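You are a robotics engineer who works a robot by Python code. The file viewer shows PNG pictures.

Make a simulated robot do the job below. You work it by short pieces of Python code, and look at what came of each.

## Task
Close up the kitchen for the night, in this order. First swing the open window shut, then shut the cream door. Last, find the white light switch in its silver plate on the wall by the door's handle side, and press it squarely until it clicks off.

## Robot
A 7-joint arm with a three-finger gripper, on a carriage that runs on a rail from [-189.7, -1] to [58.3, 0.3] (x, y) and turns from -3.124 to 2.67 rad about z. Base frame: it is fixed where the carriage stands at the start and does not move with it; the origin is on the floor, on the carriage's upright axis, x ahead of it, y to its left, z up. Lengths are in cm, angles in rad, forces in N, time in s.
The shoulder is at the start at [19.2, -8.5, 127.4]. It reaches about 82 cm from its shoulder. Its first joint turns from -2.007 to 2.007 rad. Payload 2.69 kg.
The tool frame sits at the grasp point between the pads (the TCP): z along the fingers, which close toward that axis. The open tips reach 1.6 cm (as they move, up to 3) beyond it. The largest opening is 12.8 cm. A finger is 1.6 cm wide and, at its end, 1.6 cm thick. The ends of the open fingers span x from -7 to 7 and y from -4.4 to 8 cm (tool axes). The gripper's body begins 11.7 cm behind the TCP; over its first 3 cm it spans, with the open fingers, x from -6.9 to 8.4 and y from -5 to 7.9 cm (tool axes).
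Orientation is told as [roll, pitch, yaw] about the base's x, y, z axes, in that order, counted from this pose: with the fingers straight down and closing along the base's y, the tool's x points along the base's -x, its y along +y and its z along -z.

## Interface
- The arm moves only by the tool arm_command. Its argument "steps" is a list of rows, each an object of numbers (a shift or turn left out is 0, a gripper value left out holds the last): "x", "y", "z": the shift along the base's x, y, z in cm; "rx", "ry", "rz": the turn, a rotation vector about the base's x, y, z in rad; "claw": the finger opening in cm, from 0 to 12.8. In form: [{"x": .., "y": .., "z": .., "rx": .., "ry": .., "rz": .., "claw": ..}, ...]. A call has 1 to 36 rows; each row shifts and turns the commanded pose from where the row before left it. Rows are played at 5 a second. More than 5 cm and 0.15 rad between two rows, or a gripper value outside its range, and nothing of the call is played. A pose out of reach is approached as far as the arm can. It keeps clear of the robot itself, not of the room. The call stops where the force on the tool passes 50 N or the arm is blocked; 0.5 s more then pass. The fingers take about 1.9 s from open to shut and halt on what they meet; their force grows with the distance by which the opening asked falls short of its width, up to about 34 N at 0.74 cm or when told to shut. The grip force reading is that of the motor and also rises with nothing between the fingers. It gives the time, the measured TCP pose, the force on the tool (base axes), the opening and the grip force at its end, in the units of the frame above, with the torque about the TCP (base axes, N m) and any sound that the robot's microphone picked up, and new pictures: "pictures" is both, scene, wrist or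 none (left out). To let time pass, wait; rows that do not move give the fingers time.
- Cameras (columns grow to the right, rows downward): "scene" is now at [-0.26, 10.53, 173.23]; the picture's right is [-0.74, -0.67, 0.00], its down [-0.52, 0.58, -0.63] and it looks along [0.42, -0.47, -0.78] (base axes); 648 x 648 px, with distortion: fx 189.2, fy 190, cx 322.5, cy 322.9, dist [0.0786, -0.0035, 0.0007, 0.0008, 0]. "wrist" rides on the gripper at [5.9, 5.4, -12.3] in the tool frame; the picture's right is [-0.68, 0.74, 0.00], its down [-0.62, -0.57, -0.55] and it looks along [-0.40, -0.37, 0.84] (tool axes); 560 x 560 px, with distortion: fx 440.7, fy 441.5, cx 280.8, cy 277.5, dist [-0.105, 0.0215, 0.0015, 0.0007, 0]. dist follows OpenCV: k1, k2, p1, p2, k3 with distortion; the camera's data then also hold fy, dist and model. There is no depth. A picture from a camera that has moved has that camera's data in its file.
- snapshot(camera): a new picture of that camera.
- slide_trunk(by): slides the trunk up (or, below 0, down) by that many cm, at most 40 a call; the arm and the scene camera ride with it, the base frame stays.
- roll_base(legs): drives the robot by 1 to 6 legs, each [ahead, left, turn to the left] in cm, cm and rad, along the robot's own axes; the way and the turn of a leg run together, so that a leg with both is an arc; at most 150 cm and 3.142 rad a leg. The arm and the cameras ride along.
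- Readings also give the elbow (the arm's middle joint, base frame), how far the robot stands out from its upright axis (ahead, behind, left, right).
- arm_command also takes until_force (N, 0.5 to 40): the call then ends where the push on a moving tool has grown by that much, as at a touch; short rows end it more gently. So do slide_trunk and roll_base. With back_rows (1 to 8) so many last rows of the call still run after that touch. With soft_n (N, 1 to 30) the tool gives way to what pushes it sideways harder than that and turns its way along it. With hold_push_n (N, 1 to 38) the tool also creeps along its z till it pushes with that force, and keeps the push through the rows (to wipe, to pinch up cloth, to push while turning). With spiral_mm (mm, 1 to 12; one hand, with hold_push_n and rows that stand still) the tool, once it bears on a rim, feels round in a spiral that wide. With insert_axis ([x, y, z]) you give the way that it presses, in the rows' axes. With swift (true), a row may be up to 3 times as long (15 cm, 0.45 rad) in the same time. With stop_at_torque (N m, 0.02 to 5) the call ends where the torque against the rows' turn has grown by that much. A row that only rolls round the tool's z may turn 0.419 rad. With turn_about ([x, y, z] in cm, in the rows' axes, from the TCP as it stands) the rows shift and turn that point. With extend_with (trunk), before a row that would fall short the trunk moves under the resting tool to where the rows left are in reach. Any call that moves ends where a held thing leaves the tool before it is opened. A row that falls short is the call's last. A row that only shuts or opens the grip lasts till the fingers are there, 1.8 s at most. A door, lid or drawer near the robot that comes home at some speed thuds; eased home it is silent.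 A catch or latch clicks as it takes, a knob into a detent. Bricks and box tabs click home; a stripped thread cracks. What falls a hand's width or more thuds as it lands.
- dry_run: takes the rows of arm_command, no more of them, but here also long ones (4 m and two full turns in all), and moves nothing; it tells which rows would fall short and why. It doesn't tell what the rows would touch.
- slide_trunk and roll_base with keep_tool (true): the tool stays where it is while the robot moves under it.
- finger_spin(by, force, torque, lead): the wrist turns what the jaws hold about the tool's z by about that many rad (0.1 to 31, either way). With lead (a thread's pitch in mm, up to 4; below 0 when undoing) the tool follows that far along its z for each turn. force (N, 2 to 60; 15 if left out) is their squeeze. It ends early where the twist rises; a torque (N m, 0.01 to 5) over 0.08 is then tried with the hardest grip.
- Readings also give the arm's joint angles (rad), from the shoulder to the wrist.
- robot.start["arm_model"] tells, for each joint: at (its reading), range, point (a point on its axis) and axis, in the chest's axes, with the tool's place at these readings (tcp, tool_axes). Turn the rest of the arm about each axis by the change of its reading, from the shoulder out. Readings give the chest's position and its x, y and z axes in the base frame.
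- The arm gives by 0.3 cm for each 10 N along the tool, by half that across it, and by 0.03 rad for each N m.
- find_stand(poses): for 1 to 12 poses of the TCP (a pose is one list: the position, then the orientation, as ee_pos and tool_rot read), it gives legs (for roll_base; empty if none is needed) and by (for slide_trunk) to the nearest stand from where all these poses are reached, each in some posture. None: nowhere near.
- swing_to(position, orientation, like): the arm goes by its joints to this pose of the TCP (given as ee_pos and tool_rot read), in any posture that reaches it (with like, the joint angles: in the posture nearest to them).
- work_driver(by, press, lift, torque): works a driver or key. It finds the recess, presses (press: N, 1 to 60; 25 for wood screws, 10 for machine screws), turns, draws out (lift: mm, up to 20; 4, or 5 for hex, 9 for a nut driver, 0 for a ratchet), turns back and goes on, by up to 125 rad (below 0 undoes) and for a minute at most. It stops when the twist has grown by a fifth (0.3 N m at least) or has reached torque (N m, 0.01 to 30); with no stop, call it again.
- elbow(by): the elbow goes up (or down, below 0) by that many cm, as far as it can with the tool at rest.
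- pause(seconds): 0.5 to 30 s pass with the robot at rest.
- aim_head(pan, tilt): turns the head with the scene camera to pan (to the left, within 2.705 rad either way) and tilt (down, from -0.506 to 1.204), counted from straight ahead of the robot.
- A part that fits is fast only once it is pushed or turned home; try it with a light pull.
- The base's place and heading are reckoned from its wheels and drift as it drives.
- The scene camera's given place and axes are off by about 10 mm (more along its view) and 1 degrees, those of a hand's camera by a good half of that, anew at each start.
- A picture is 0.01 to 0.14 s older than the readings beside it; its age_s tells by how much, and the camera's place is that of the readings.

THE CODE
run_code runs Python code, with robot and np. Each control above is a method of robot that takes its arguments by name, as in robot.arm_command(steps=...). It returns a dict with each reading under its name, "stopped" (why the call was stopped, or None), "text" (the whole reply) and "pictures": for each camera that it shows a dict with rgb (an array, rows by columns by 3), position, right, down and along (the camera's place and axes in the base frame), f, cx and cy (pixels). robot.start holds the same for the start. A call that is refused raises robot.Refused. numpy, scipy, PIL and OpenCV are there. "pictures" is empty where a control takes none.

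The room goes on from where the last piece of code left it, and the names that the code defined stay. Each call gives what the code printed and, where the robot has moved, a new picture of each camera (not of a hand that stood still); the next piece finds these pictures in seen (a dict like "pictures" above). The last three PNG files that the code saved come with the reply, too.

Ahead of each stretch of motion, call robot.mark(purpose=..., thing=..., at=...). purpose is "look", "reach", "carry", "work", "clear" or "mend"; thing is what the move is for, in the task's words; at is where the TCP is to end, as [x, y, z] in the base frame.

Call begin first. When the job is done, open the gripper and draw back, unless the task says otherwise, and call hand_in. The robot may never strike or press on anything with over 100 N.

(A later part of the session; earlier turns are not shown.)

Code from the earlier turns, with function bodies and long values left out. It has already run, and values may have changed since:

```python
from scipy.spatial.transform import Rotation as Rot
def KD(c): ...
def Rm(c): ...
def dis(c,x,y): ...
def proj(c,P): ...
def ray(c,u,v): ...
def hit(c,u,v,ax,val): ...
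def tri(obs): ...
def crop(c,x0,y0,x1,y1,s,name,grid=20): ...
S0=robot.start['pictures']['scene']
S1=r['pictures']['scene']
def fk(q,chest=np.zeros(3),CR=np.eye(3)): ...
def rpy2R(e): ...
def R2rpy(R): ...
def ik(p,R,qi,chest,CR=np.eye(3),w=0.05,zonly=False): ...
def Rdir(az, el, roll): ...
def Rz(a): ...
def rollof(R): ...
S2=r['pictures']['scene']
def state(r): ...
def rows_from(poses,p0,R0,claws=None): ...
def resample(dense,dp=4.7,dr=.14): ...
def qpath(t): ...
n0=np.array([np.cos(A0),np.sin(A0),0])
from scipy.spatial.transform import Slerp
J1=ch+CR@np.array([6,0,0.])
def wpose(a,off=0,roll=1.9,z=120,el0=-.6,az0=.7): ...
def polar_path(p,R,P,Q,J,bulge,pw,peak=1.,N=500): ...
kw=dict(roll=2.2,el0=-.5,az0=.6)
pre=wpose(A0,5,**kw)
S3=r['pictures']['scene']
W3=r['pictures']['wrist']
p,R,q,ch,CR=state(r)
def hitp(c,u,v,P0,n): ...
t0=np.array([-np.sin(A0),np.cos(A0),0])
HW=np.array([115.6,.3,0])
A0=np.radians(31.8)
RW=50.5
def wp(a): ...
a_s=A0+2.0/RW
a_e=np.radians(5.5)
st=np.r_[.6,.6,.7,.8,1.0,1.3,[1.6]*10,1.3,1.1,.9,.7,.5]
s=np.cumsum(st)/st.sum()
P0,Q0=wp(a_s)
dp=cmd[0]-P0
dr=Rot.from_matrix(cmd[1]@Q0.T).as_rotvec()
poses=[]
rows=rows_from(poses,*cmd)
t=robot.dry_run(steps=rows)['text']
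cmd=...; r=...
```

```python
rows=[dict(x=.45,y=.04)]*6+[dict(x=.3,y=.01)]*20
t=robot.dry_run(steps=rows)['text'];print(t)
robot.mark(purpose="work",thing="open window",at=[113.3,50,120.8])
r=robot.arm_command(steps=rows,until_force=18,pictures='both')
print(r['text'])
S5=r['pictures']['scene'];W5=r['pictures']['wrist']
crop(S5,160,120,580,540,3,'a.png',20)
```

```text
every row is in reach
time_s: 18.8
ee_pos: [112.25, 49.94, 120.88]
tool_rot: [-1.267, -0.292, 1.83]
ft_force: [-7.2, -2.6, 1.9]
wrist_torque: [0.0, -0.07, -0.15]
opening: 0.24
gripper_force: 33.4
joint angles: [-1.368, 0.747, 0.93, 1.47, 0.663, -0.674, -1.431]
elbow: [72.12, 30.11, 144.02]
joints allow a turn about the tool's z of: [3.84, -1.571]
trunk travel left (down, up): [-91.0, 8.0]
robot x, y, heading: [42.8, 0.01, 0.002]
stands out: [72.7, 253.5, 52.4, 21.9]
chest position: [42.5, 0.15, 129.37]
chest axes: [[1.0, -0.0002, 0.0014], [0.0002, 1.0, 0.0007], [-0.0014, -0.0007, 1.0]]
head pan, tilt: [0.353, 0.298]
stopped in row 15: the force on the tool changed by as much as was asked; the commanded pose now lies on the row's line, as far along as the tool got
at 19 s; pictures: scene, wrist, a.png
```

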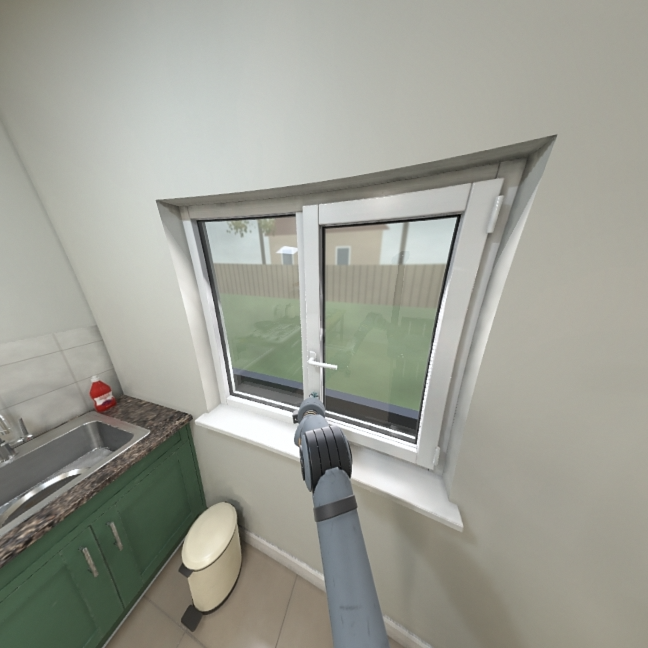

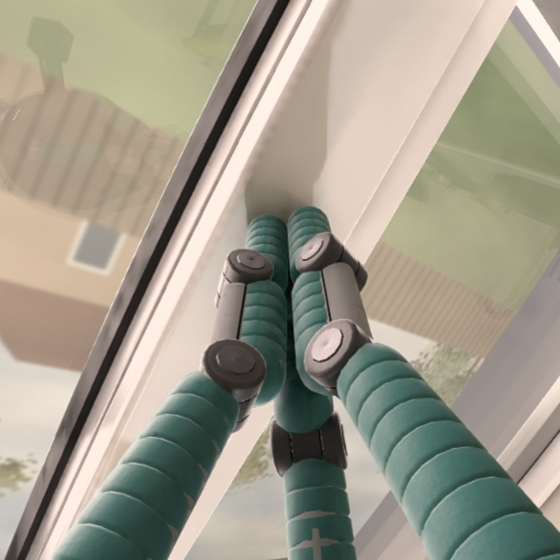

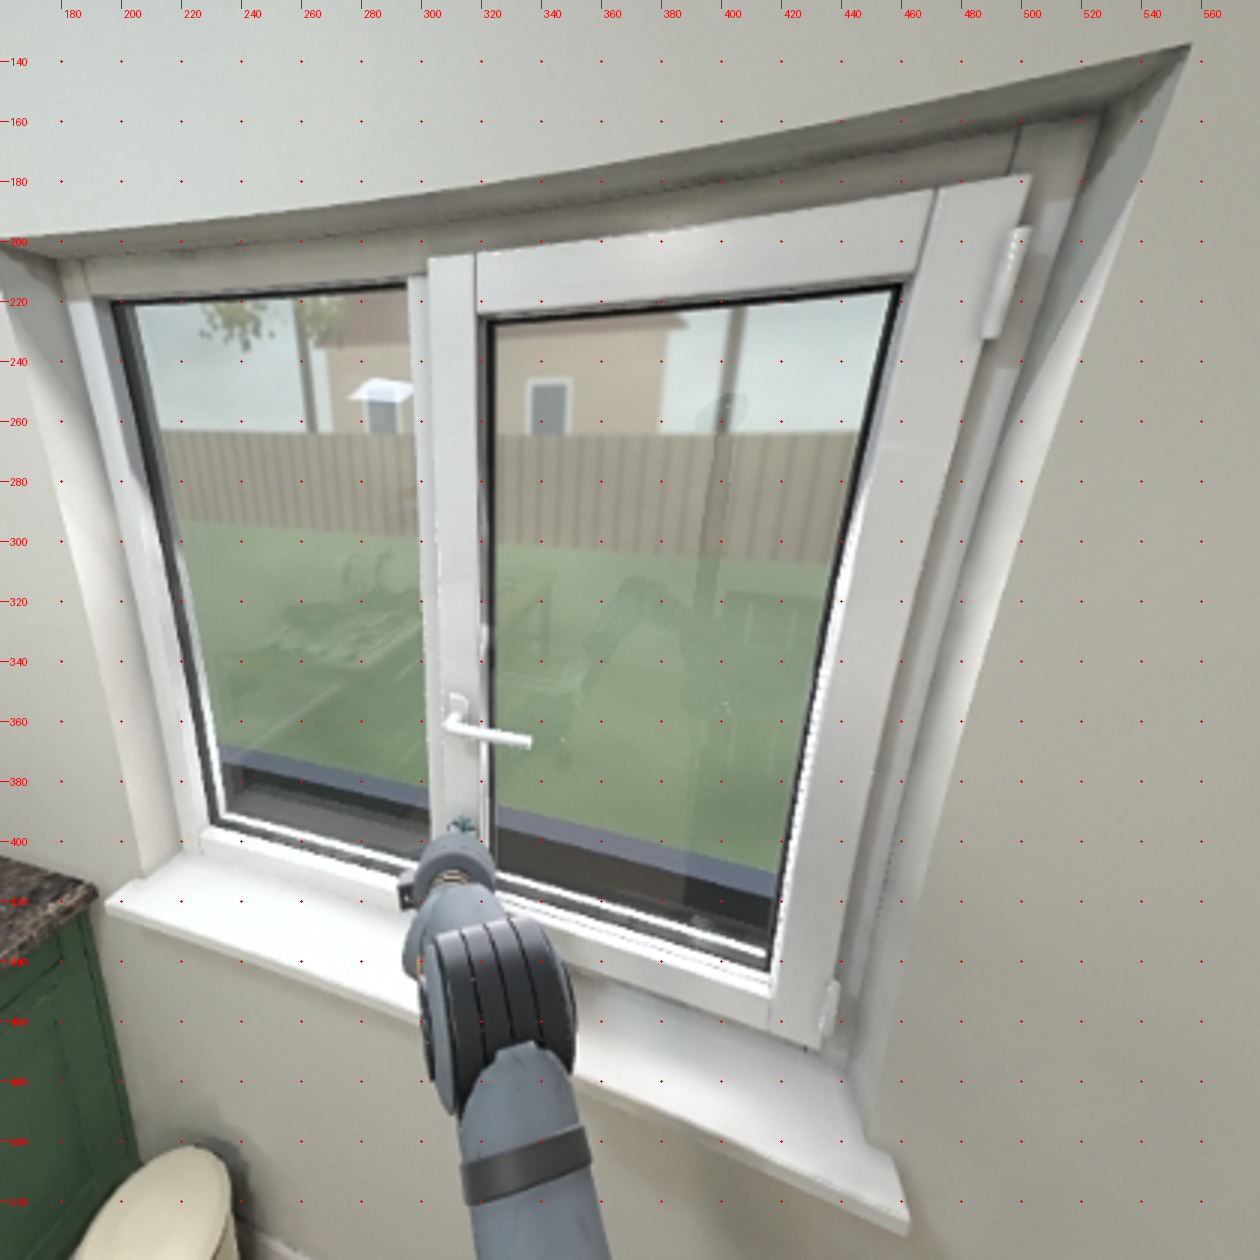

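```python
def avg(cam,n=4):
    cs=[robot.snapshot(camera=cam)['pictures'][cam] for _ in range(n)]
    c=dict(cs[-1]);c['rgb']=np.mean([x['rgb'] for x in cs],0).round().astype(np.uint8);return c
S6=avg('scene');W6=avg('wrist',2)
crop(S6,280,140,540,250,5,'a.png',10)
crop(S6,200,370,480,540,5,'b.png',10)
crop(W6,240,0,560,320,3,'c.png',20)
```

```text
at 19 s; pictures: a.png, b.png, c.png
```

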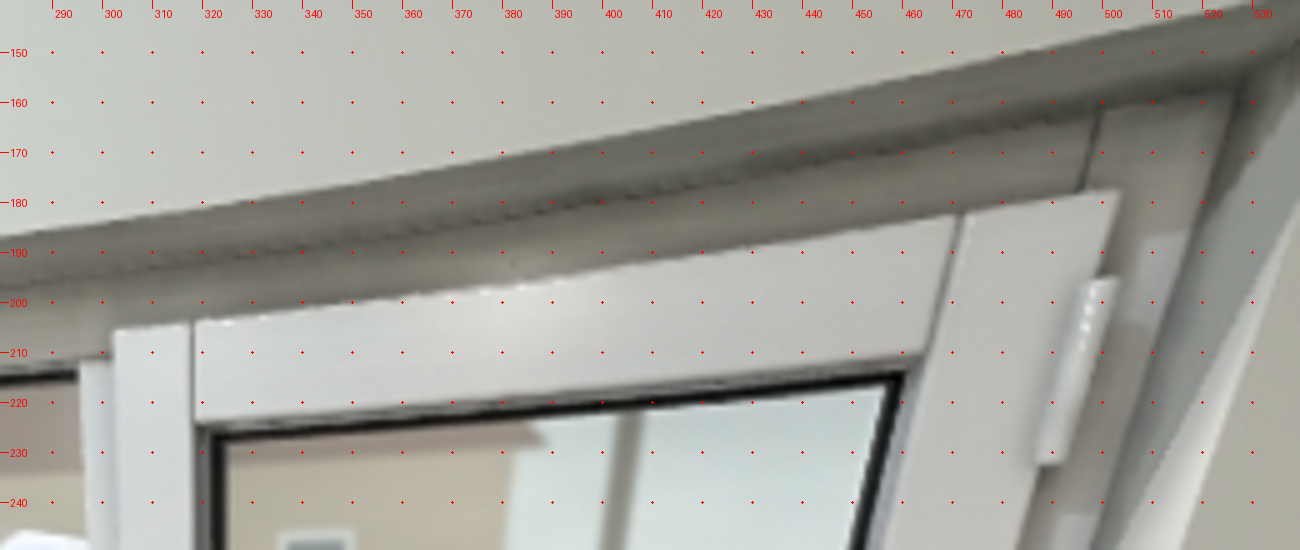

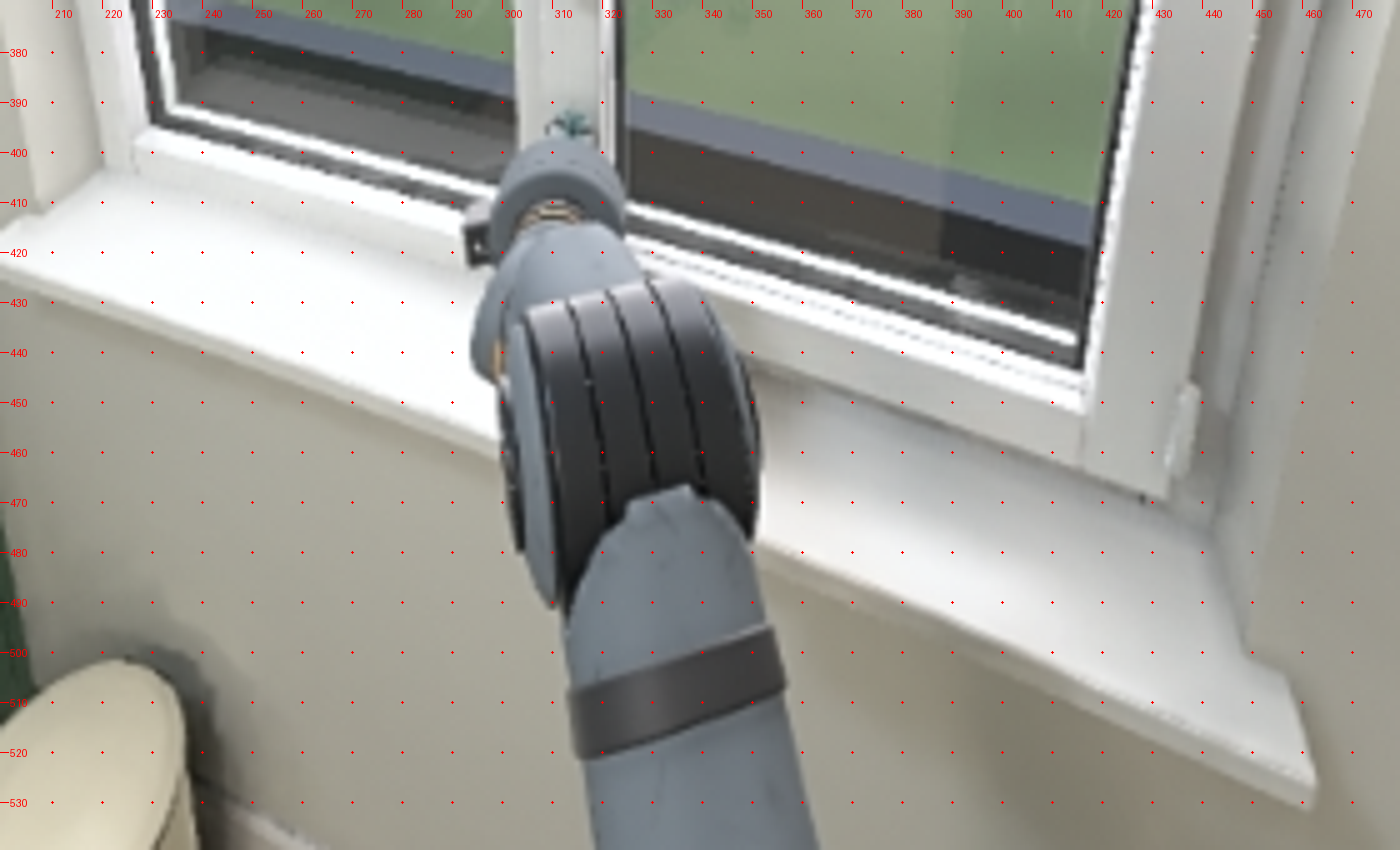

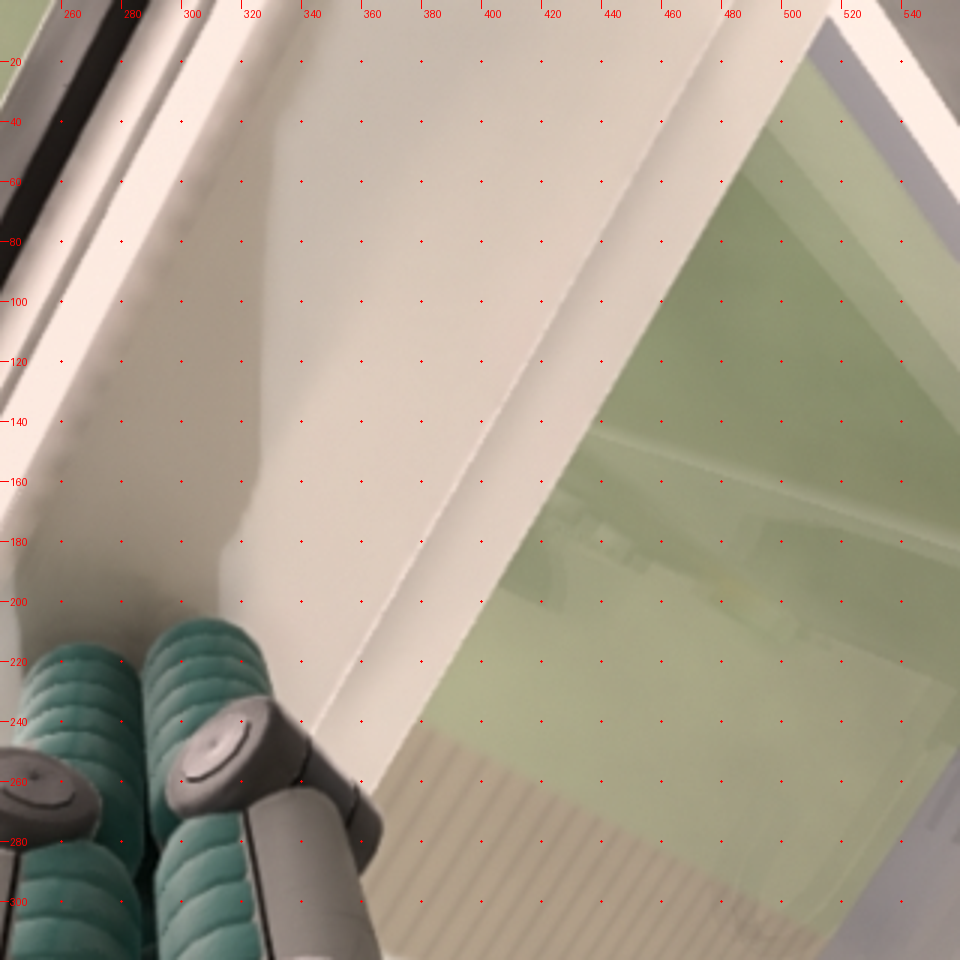

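```python
from scipy.ndimage import map_coordinates,gaussian_filter
def fitline(c,a,b,mode,hw=2.5,n=40,sig=.7):
    g=gaussian_filter(c['rgb'].astype(float).mean(2),sig)
    da,db=ray(c,*a),ray(c,*b);rays=[]
    t=np.subtract(b,a)/np.linalg.norm(np.subtract(b,a));nn=np.array([-t[1],t[0]])
    for k in np.linspace(0,1,n):
        uv=proj(c,c['position']+da*(1-k)+db*k);s=np.linspace(-hw,hw,101)
        pr=map_coordinates(g,[uv[1]+s*nn[1],uv[0]+s*nn[0]],order=3)
        f={'dark':-pr,'bright':pr,'up':np.gradient(pr),'down':-np.gradient(pr)}[mode]
        i=np.argmax(f)
        if 0<i<100: rays.append(ray(c,*(uv+s[i]*nn)))
    rays=np.array(rays)
    for _ in range(2):
        N=np.linalg.svd(rays)[2][-1];e=rays@N;rays=rays[abs(e)<2.2*e.std()]
    return N,round(e.std()*c['f'],2),len(rays)
L=dict(st=fitline(S6,(328,225.7),(454,215.3),'dark'),sb=fitline(S6,(328,411.3),(411,436.3),'bright'),
 st2=fitline(S6,(305,205.3),(500,178),'up'),
 ft=fitline(S6,(205,219),(292,214.3),'dark'),fb=fitline(S6,(237,392.3),(295,407.5),'bright'),
 rv=fitline(S6,(165,198.5),(545,137),'down',hw=3.5),sl=fitline(S6,(200,421.5),(458,524),'down',hw=3))
print({k:v[1:] for k,v in L.items()})
for a,b in (('st','sb'),('st2','sb'),('ft','fb'),('rv','sl'),('rv','fb'),('st2','sl')):
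    d=np.cross(L[a][0],L[b][0]);d/=np.linalg.norm(d)*np.sign(d[1]);print(a,b,np.degrees(np.arctan2(-d[0],d[1])).round(2),np.degrees(d[2]).round(2))
```

```text
{'st': (np.float64(0.06), 39), 'sb': (np.float64(0.05), 39), 'st2': (np.float64(0.09), 36), 'ft': (np.float64(0.04), 38), 'fb': (np.float64(0.04), 40), 'rv': (np.float64(0.05), 38), 'sl': (np.float64(0.27), 34)}
st sb -0.09 0.18
st2 sb -0.08 0.19
ft fb -0.1 0.23
rv sl -0.03 0.2
rv fb -0.1 0.23
st2 sl -0.04 0.18
at 19 s; pictures: none, as the robot has not moved
```

```python
p,R,q,ch,CR=state(r);J1=ch+CR@np.array([6,0,0.])
print(rollof(R))
Qm=Rdir(.15,-.7,3.2);wm=J1+[34*np.cos(.35),34*np.sin(.35),5];Pm=wm+28*Qm[:,2]
sl=Slerp([0,1],Rot.from_matrix([R,Qm]))
c1=p+[-13,-3,0]
dense=[((1-t)**2*p+2*t*(1-t)*c1+t*t*Pm,sl(t**1.5).as_matrix()) for t in np.linspace(0,1,400)]
poses,_=resample(dense,dp=4.2)
for P,Q in poses: print(P,P-28*Q[:,2])
# later poses, shifted to this stand, to check that the posture leads on to door and switch
sh=np.array([42.8+48,0,0])
dpre=(np.array([-10.4,-38.5,121])+sh,Rdir(-1.5,-.45,4.4))
later,_=resample(polar_path(Pm,Qm,*dpre,J1,0,1),dp=9,dr=.3)
later+=[(np.array([-18,-68,121])+sh,Rdir(-1.45,-.2,4.4)),(np.array([-25,-58,121])+sh,Rdir(-1.5,-.15,4.4)),(np.array([-48,-58,120])+sh,Rdir(-1.57,0,4.4)),(np.array([-48,-68,120])+sh,Rdir(-1.57,0,4.4))]
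t=robot.dry_run(steps=rows_from(poses+later,p,R))['text'];print(len(poses),len(later),t)
if t.startswith('every'):
    robot.mark(purpose="clear",thing="window",at=Pm.round(1).tolist())
    r=robot.arm_command(steps=rows_from(poses,p,R),pictures='both');print(r['text'],Pm)
```

```text
[ 0.35 -0.29  2.62]
[108.63  48.35 120.77] [ 83.43  39.68 129.36]
[105.86  45.58 120.48] [ 80.74  37.75 130.06]
[103.96  42.13 120.06] [ 79.05  35.19 130.78]
[102.72  38.4  119.57] [ 78.12  32.27 131.46]
[101.96  34.61 119.07] [ 77.76  29.19 132.08]
[101.5   30.65 118.53] [ 77.8   25.86 132.65]
[101.29  26.78 118.  ] [ 78.14  22.5  133.16]
[101.26  22.84 117.45] [ 78.73  19.   133.62]
[101.38  18.9  116.89] [ 79.51  15.42 134.03]
[101.61  15.01 116.34] [ 80.44  11.81 134.38]
10 13 every row is in reach
time_s: 21.4
ee_pos: [102.07, 15.42, 116.48]
tool_rot: [-0.643, -0.633, 1.055]
ft_force: [-0.5, -0.3, -0.5]
wrist_torque: [0.0, -0.04, -0.01]
opening: 0.24
gripper_force: 33.7
joint angles: [-1.164, 1.265, 0.379, 2.363, -0.278, -0.567, -0.326]
elbow: [68.77, 13.36, 154.73]
joints allow a turn about the tool's z of: [3.316, -2.967]
trunk travel left (down, up): [-91.0, 8.0]
robot x, y, heading: [42.78, 0.01, 0.002]
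stands out: [62.6, 253.5, 25.0, 21.8]
chest position: [42.65, 0.23, 129.3]
chest axes: [[1.0, 0.0001, 0.0005], [-0.0001, 1.0, -0.0007], [-0.0005, 0.0007, 1.0]]
head pan, tilt: [0.353, 0.298] [101.61  15.01 116.34]
at 21 s; pictures: scene, wrist
```

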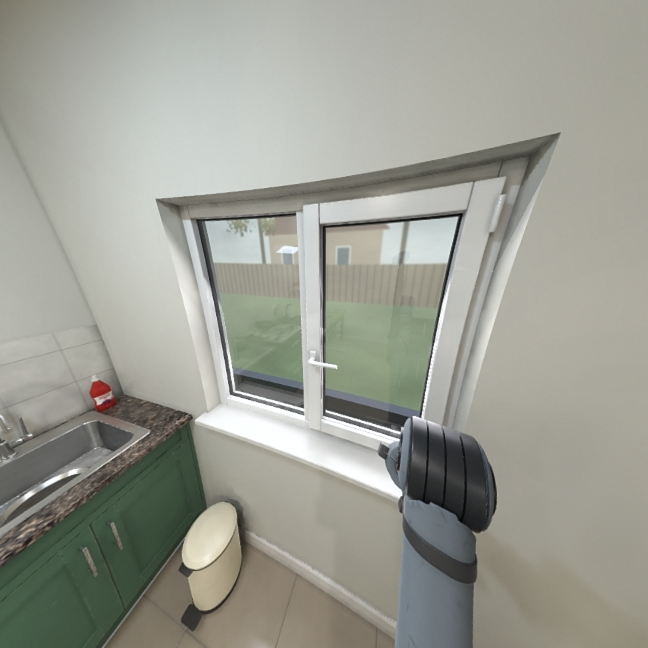

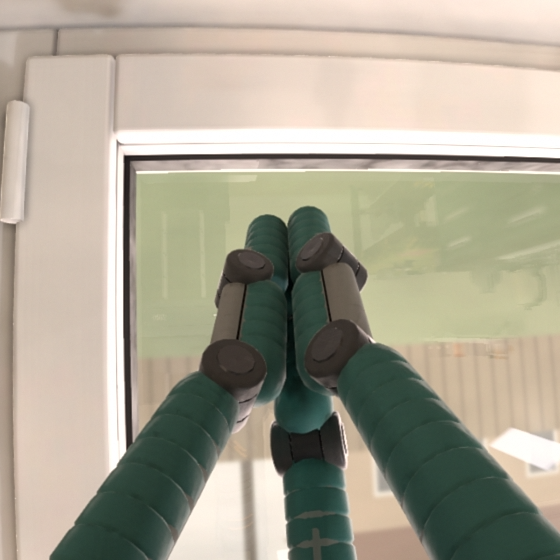

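```python
S7=avg('scene',3)
L=dict(st=fitline(S7,(328,225.7),(454,214.8),'dark'),sb=fitline(S7,(328,411.5),(396,432),'bright'),
 ft=fitline(S7,(205,219),(292,214),'dark'),fb=fitline(S7,(237,392.5),(295,407.8),'bright'))
ang={}
for a,b in (('st','sb'),('ft','fb')):
    d=np.cross(L[a][0],L[b][0]);d/=np.linalg.norm(d)*np.sign(d[1]);ang[a]=np.degrees(np.arctan2(-d[0],d[1]))
print(ang,{k:v[1:] for k,v in L.items()})
if abs(ang['st']-ang['ft'])<.5:
    robot.mark(purpose="look",thing="cream door",at=r['ee_pos'])
    r=robot.aim_head(pan=-1.7,tilt=0.7);print(r['text'])
    S8=r['pictures']['scene']
    crop(S8,360,200,648,460,4,'a.png',10)
```

```text
{'st': np.float64(-0.04493567116033855), 'ft': np.float64(-0.07681947596480304)} {'st': (np.float64(0.05), 38), 'sb': (np.float64(0.05), 40), 'ft': (np.float64(0.03), 37), 'fb': (np.float64(0.04), 38)}
time_s: 23.8
ee_pos: [102.11, 15.23, 116.39]
tool_rot: [-0.641, -0.633, 1.055]
ft_force: [0.4, -0.3, 0.5]
wrist_torque: [-0.01, -0.01, 0.0]
opening: 0.24
gripper_force: 33.5
joint angles: [-1.166, 1.267, 0.379, 2.365, -0.278, -0.569, -0.328]
elbow: [68.8, 13.21, 154.62]
trunk travel left (down, up): [-91.0, 8.0]
robot x, y, heading: [42.78, 0.01, 0.002]
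stands out: [62.6, 253.5, 22.4, 21.8]
chest position: [42.77, 0.23, 129.36]
chest axes: [[1.0, 0.0, 0.0], [0.0, 1.0, 0.0], [0.0, 0.0, 1.0]]
head pan, tilt: [-1.7, 0.7]
at 24 s; pictures: scene, wrist, a.png
```

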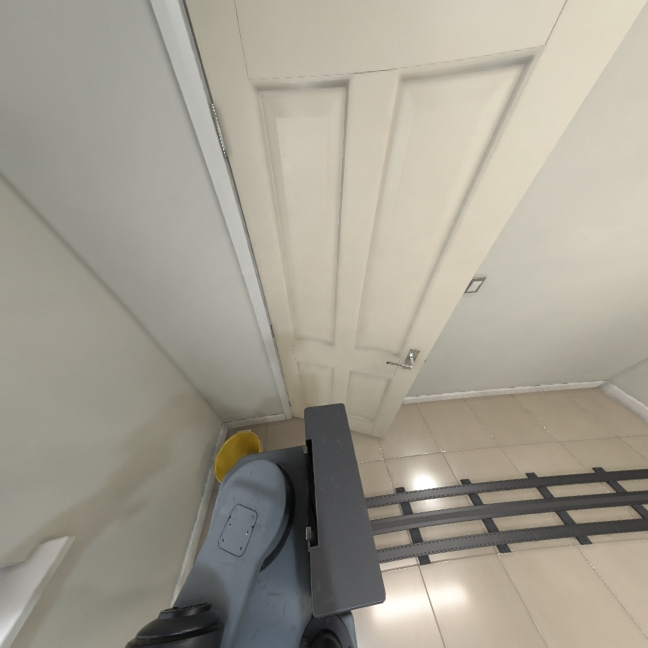

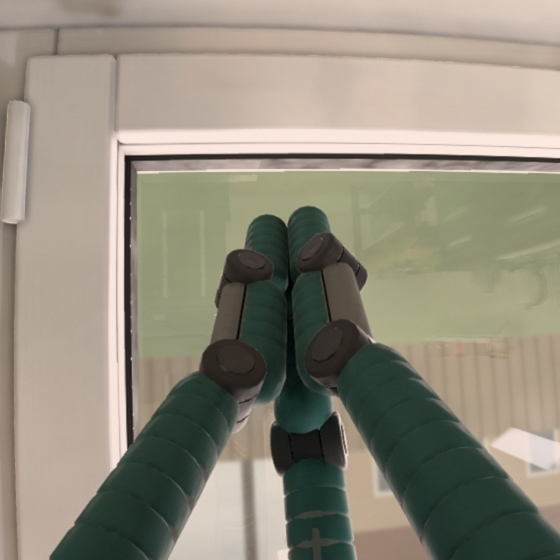

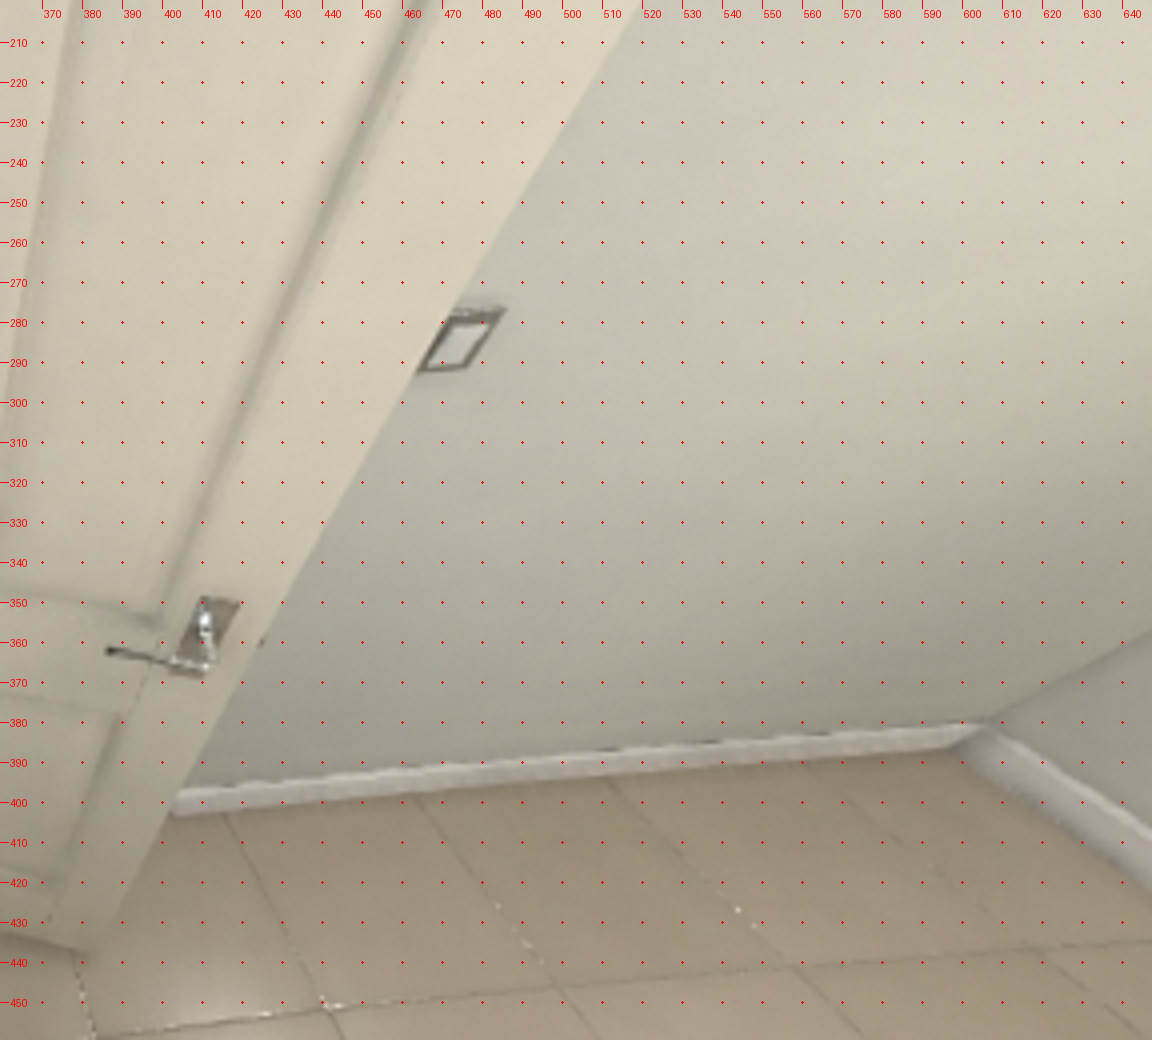

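```python
print('door corner',hit(S8,382.5,438,2,1),'skirt',hit(S8,415,402.5,2,0),hit(S8,510,394,2,0),'hinge',hit(S8,293,417,2,0))
for y in (-68,-72): print('switch',hit(S8,474,285,1,y),hit(S8,472,279,1,y),hit(S8,485.5,277,1,y),hit(S8,464,292.5,1,y),hit(S8,476,291.5,1,y))
print('latch',tri([(S0,462,386),(S8,425,360)]))
```

```text
door corner [-20.83 -47.56   1.  ] skirt [-62.47 -72.82   0.  ] [-153.52  -72.83    0.  ] hinge [ 51.57 -73.26   0.  ]
switch [-48.65 -68.   126.79] [-45.81 -68.   130.19] [-51.96 -68.   130.66] [-45.76 -68.   122.91] [-51.8  -68.   122.91]
switch [-53.11 -72.   124.24] [-50.12 -72.   127.83] [-56.59 -72.   128.32] [-50.06 -72.   120.15] [-56.43 -72.   120.15]
latch (array([-19.22, -43.71, 103.51]), [[0.4, -0.4], [0.1, 0.4]])
at 24 s; pictures: none, as the robot has not moved
```

```python
robot.mark(purpose="reach",thing="cream door",at=[12,14.7,116.4])
r=robot.roll_base(legs=[[-91,-0.3,0]])
print(r['text'])
S9=avg('scene',3)
crop(S9,120,220,400,500,4,'a.png',10)
```

```text
time_s: 28.7
ee_pos: [10.94, 14.75, 116.41]
tool_rot: [-0.641, -0.633, 1.055]
ft_force: [0.3, 0.5, 0.0]
wrist_torque: [-0.02, 0.0, 0.02]
opening: 0.24
gripper_force: 34.1
joint angles: [-1.164, 1.267, 0.38, 2.365, -0.278, -0.571, -0.328]
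elbow: [-22.49, 12.78, 154.49]
trunk travel left (down, up): [-91.0, 8.0]
robot x, y, heading: [-48.3, -0.38, 0.002]
stands out: [128.0, 162.1, 22.4, 21.8]
chest position: [-48.53, -0.27, 129.27]
chest axes: [[1.0, -0.0001, -0.0009], [0.0001, 1.0, -0.0001], [0.0009, 0.0001, 1.0]]
head pan, tilt: [-1.7, 0.7]
at 29 s; pictures: scene, wrist, a.png
```

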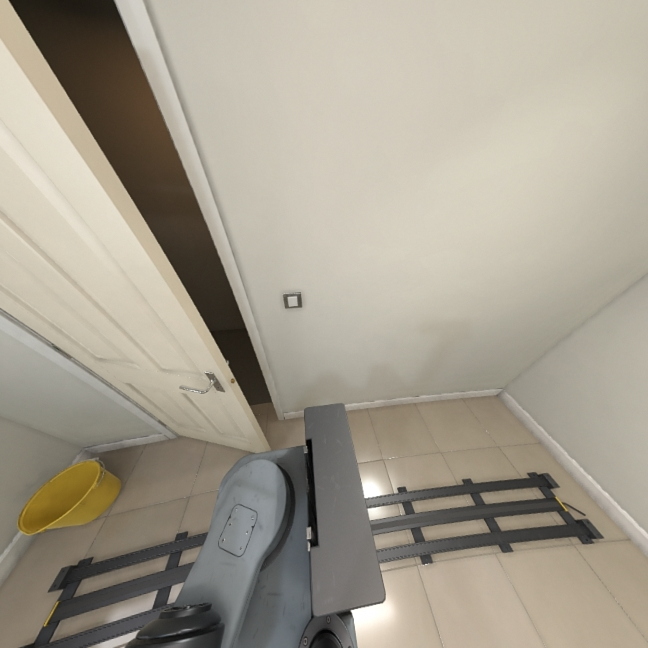

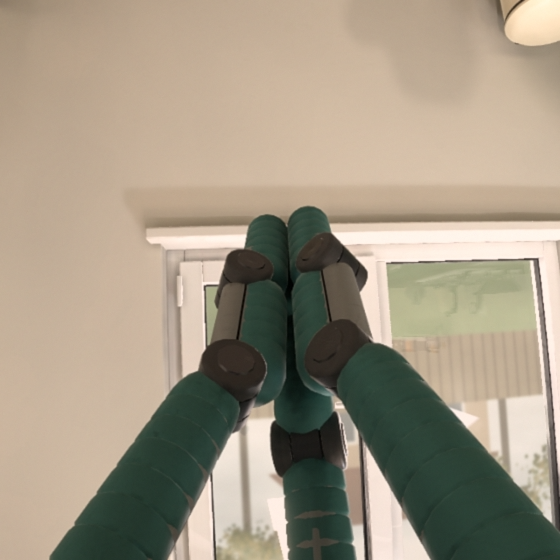

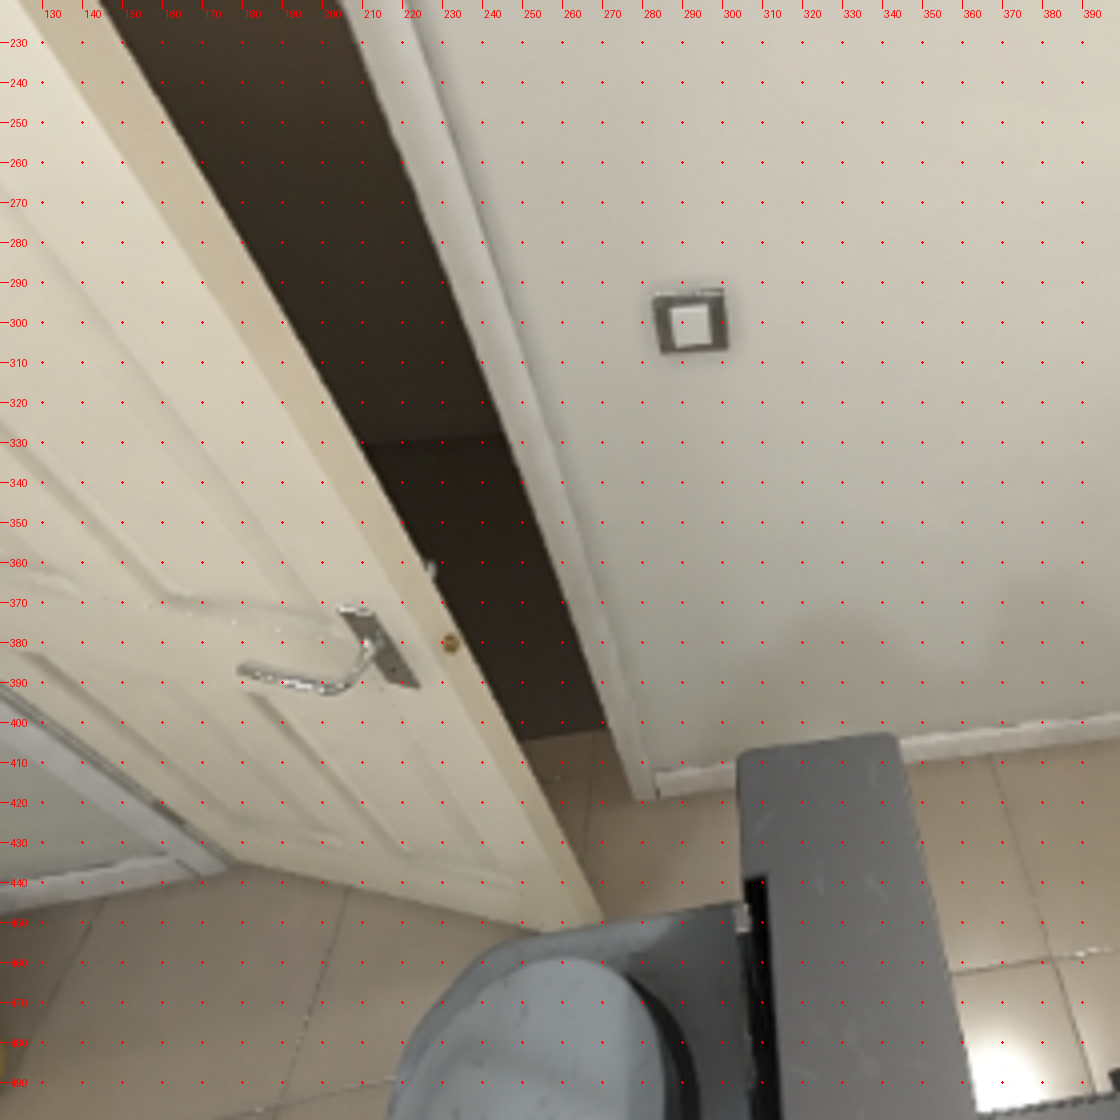

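```python
def corr(c,w):
    d=dict(c);M=Rot.from_rotvec(w).as_matrix().T@Rm(c);d['right'],d['down'],d['along']=M;return d
pairs=dict(latch=((425,360),(232.3,380.2)),lever=((386.5,362),(179.5,386.5)),plateTR=((419.5,350),(211.5,372)),plateBR=((409.5,368.5),(224.5,391.3)),
 sw=((474,285),(292.4,300.8)),swBL=((464,292.5),(284.8,307.8)),swBR=((476,291.5),(301.5,306.8)),hinge=((293,417),(177,436)),corner=((597,386),(499,395.5)))
for w in ([0,0,0],[-np.radians(1.1),0,0]):
    A,B=corr(S8,w),corr(S9,w);print(w,A['along'])
    for n,(a,b) in pairs.items(): print(n,*tri([(A,*a),(B,*b)]))
    # door's free edge (room side), as the meeting of two planes
    N1=np.cross(ray(A,440,328),ray(A,600,78));N2=np.cross(ray(B,140,252),ray(B,240,407))
    e1=fitline(A,(432,342),(600,76),'down',hw=4);print(e1[1:]);
    for z in (60,120,160):
        print('edge',np.linalg.solve([N1,N2,[0,0,1]],[N1@A['position'],N2@B['position'],z]))
    print('floor',hit(B,283,419,2,0),hit(B,278,419.5,2,0),hit(B,367,408,2,0),hit(B,250,451.5,2,1),hit(B,190,437,2,1))
crop(S9,270,280,315,320,16,'a.png',5)
```

```text
[0, 0, 0] [-0.1  -0.76 -0.64]
latch [-22.34 -47.03  99.77] [[-0.2, -0.7], [-0.0, 0.7]]
lever [ -2.51 -46.48 101.34] [[-0.0, -0.1], [-0.0, 0.1]]
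plateTR [-16.73 -46.66 107.86] [[-0.1, -0.2], [0.0, 0.3]]
plateBR [-16.95 -47.31  92.6 ] [[0.1, 0.3], [0.0, -0.4]]
sw [-51.32 -70.21 124.99] [[-0.0, 0.7], [-0.1, -0.7]]
swBL [-47.37 -69.38 121.71] [[-0.0, 0.4], [-0.0, -0.4]]
swBR [-55.36 -70.93 120.57] [[-0.0, 0.5], [-0.0, -0.5]]
hinge [ 51.39 -72.52   2.01] [[-0.0, -0.2], [-0.0, 0.3]]
corner [-231.98  -72.39    2.35] [[0.6, 0.7], [-0.4, -0.8]]
(np.float64(0.05), 38)
edge [-19.81 -47.7   60.  ]
edge [-19.87 -45.53 120.  ]
edge [-19.9  -44.08 160.  ]
floor [-31.07 -73.22   0.  ] [-26.73 -73.43   0.  ] [-107.78  -73.04    0.  ] [ -7.09 -52.71   1.  ] [ 41.77 -70.65   1.  ]
[np.float64(-0.019198621771937627), 0, 0] [-0.1  -0.75 -0.66]
latch [-22.11 -45.61  98.7 ] [[-0.2, -0.8], [-0.0, 0.9]]
lever [ -2.28 -45.06 100.37] [[-0.1, -0.3], [-0.0, 0.3]]
plateTR [-16.52 -45.39 106.82] [[-0.1, -0.4], [0.0, 0.5]]
plateBR [-16.7  -45.74  91.54] [[0.0, 0.2], [0.0, -0.2]]
sw [-51.19 -69.3  123.39] [[-0.0, 0.5], [-0.0, -0.5]]
swBL [-47.23 -68.4  120.13] [[-0.0, 0.2], [-0.0, -0.2]]
swBR [-55.23 -69.93 118.94] [[-0.0, 0.3], [-0.0, -0.3]]
hinge [ 51.8  -69.16   0.8 ] [[-0.0, -0.3], [-0.1, 0.3]]
corner [-232.14  -69.3    -0.17] [[0.5, 0.7], [-0.4, -0.7]]
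(np.float64(0.05), 38)
edge [-19.53 -45.49  60.  ]
edge [-19.74 -44.46 120.  ]
edge [-19.87 -43.77 160.  ]
floor [-30.83 -69.26   0.  ] [-26.54 -69.47   0.  ] [-106.87  -68.99    0.  ] [ -6.94 -49.07   1.  ] [ 41.52 -66.81   1.  ]
at 29 s; pictures: a.png
```

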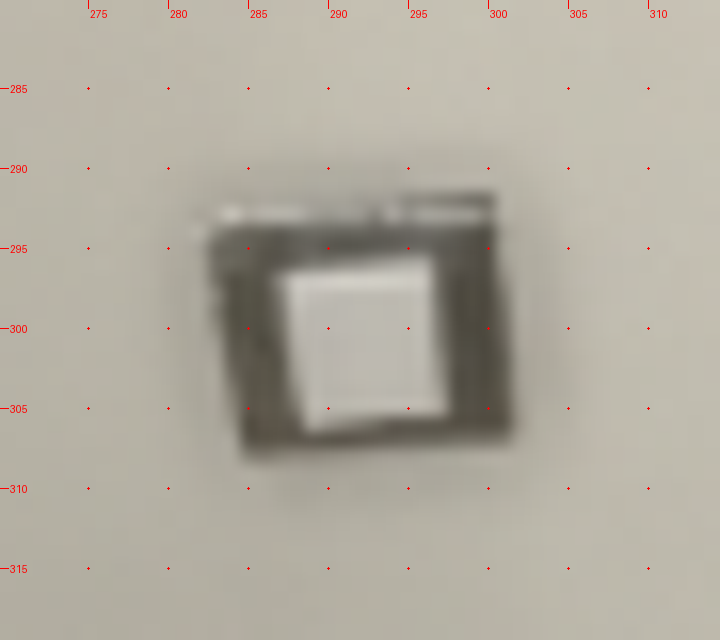

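```python
p,R,q,ch,CR=state(r);J1=ch+CR@np.array([6,0,0.])
HD=np.array([52.5,-69,0]);B0=np.radians(19.2);RD=70.5;ROLL=4.4
def dpose(a):
    c=HD+RD*np.array([-np.cos(a),np.sin(a),0])+[0,0,120.5];k=a/B0
    Q=Rdir(-1.53-.12*k,-.15-.25*k,ROLL)
    return c-3.1*Q[:,2],Q
pre=dpose(B0+5.5/RD)
Qs=Rdir(-np.pi/2,0,ROLL)
later=[dpose(B0/2),dpose(-.03),(np.array([-25,-56,123]),Qs),(np.array([-51,-57,124]),Qs),(np.array([-51,-68,124]),Qs)]
for bulge in (0,-3,-5):
    poses,_=resample(polar_path(p,R,*pre,J1,bulge,1.3))
    print(bulge,len(poses),robot.dry_run(steps=rows_from(poses+later,p,R))['text'])
    if bulge==-3: keep=poses
nd=np.array([np.sin(B0),np.cos(B0),0])
for P,Q in keep: print(P,P-28*Q[:,2],P+Q@[5.9,5.4,-12.3],'door %.1f cam %.1f'%((P-HD)@nd,(P+Q@[5.9,5.4,-12.3]-HD)@nd))
```

```text
0 20 every row is in reach
-3 20 every row is in reach
-5 20 every row is in reach
[ 11.09  11.95 116.35] [-10.16  10.08 134.49] [ -3.46  11.79 118.29] door 62.8 cam 57.9
[ 11.1    8.9  116.29] [-10.19   8.71 134.48] [ -3.35  10.48 118.34] door 59.9 cam 56.7
[ 10.95   5.84 116.24] [-10.25   7.42 134.46] [ -3.18   9.13 118.41] door 57.0 cam 55.5
[ 10.65   2.72 116.22] [-10.32   6.15 134.45] [ -2.95   7.7  118.52] door 54.0 cam 54.2
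[ 10.21  -0.32 116.22] [-10.38   4.96 134.44] [ -2.68   6.24 118.64] door 51.0 cam 52.9
[  9.63  -3.37 116.26] [-10.44   3.78 134.43] [ -2.36   4.7  118.79] door 47.9 cam 51.6
[  8.87  -6.53 116.34] [-10.48   2.58 134.41] [ -1.99   2.98 118.98] door 44.6 cam 50.1
[  7.99  -9.55 116.45] [-10.49   1.43 134.4 ] [ -1.6    1.22 119.19] door 41.5 cam 48.5
[  7.01 -12.4  116.61] [-10.47   0.33 134.39] [ -1.22  -0.59 119.42] door 38.5 cam 46.9
[  5.86 -15.32 116.82] [-10.42  -0.81 134.38] [ -0.84  -2.59 119.7 ] door 35.4 cam 45.2
[  4.64 -18.06 117.07] [-10.34  -1.91 134.37] [ -0.51  -4.63 120.  ] door 32.4 cam 43.4
[  3.23 -20.83 117.39] [-10.22  -3.07 134.35] [ -0.22  -6.88 120.36] door 29.3 cam 41.3
[  1.75 -23.4  117.75] [-10.09  -4.2  134.34] [ -0.03  -9.15 120.75] door 26.4 cam 39.2
[  0.09 -25.97 118.18] [ -9.93  -5.41 134.33] [  0.06 -11.61 121.2 ] door 23.4 cam 37.0
[ -1.61 -28.31 118.64] [ -9.76  -6.59 134.32] [  0.01 -14.05 121.69] door 20.6 cam 34.6
[ -3.43 -30.53 119.17] [ -9.59  -7.8  134.3 ] [ -0.2  -16.56 122.24] door 17.9 cam 32.2
[ -5.35 -32.61 119.75] [ -9.43  -9.03 134.29] [ -0.57 -19.09 122.85] door 15.3 cam 29.7
[ -7.45 -34.61 120.42] [ -9.28 -10.35 134.28] [ -1.16 -21.74 123.56] door 12.8 cam 27.0
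[ -9.57 -36.36 121.12] [ -9.16 -11.65 134.27] [ -1.93 -24.25 124.3 ] door 10.4 cam 24.4
[-11.77 -37.93 121.87] [ -9.09 -12.96 134.26] [ -2.91 -26.7  125.11] door 8.2 cam 21.7
at 29 s; pictures: scene, wrist
```

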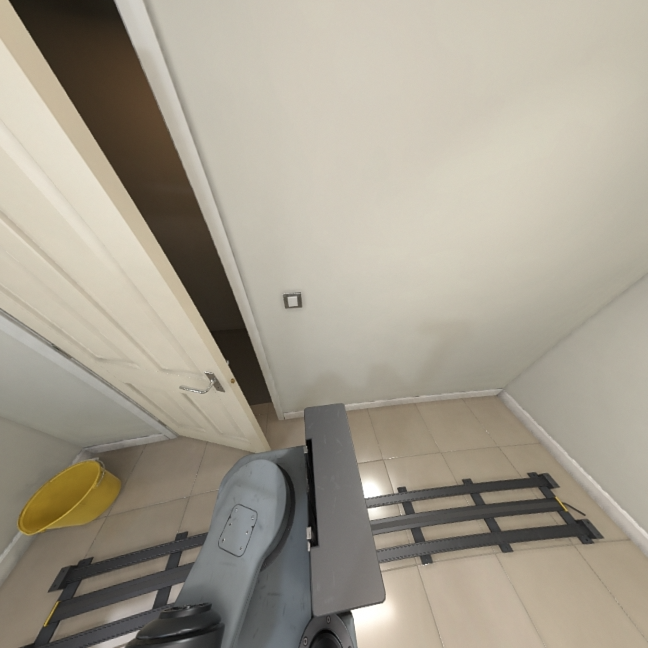

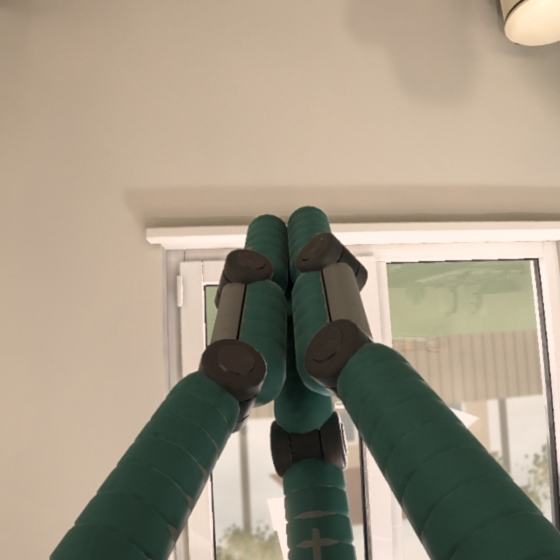

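```python
robot.mark(purpose="reach",thing="cream door",at=pre[0].round(1).tolist())
r=robot.arm_command(steps=rows_from(keep,p,R),pictures='both');cmd=pre
print(r['text'],pre[0])
W10=avg('wrist',2);S10=avg('scene',2)
crop(W10,0,0,560,560,2,'a.png',40)
```

```text
time_s: 33.8
ee_pos: [-11.91, -37.83, 121.9]
tool_rot: [0.791, -0.889, -2.594]
ft_force: [0.0, 0.4, -0.2]
wrist_torque: [-0.04, -0.01, -0.03]
opening: 0.24
gripper_force: 34.0
joint angles: [-0.749, 1.566, 0.51, 2.094, 1.445, -0.962, 0.216]
elbow: [-19.52, -2.03, 152.46]
joints allow a turn about the tool's z of: [3.316, -3.491]
trunk travel left (down, up): [-91.0, 8.0]
robot x, y, heading: [-48.34, -0.38, 0.002]
stands out: [128.0, 162.1, 22.4, 40.8]
chest position: [-48.66, -0.27, 129.0]
chest axes: [[1.0, 0.0, -0.0001], [0.0, 1.0, 0.0], [0.0001, 0.0, 1.0]]
head pan, tilt: [-1.7, 0.7] [-11.77 -37.93 121.87]
at 34 s; pictures: scene, wrist, a.png
```

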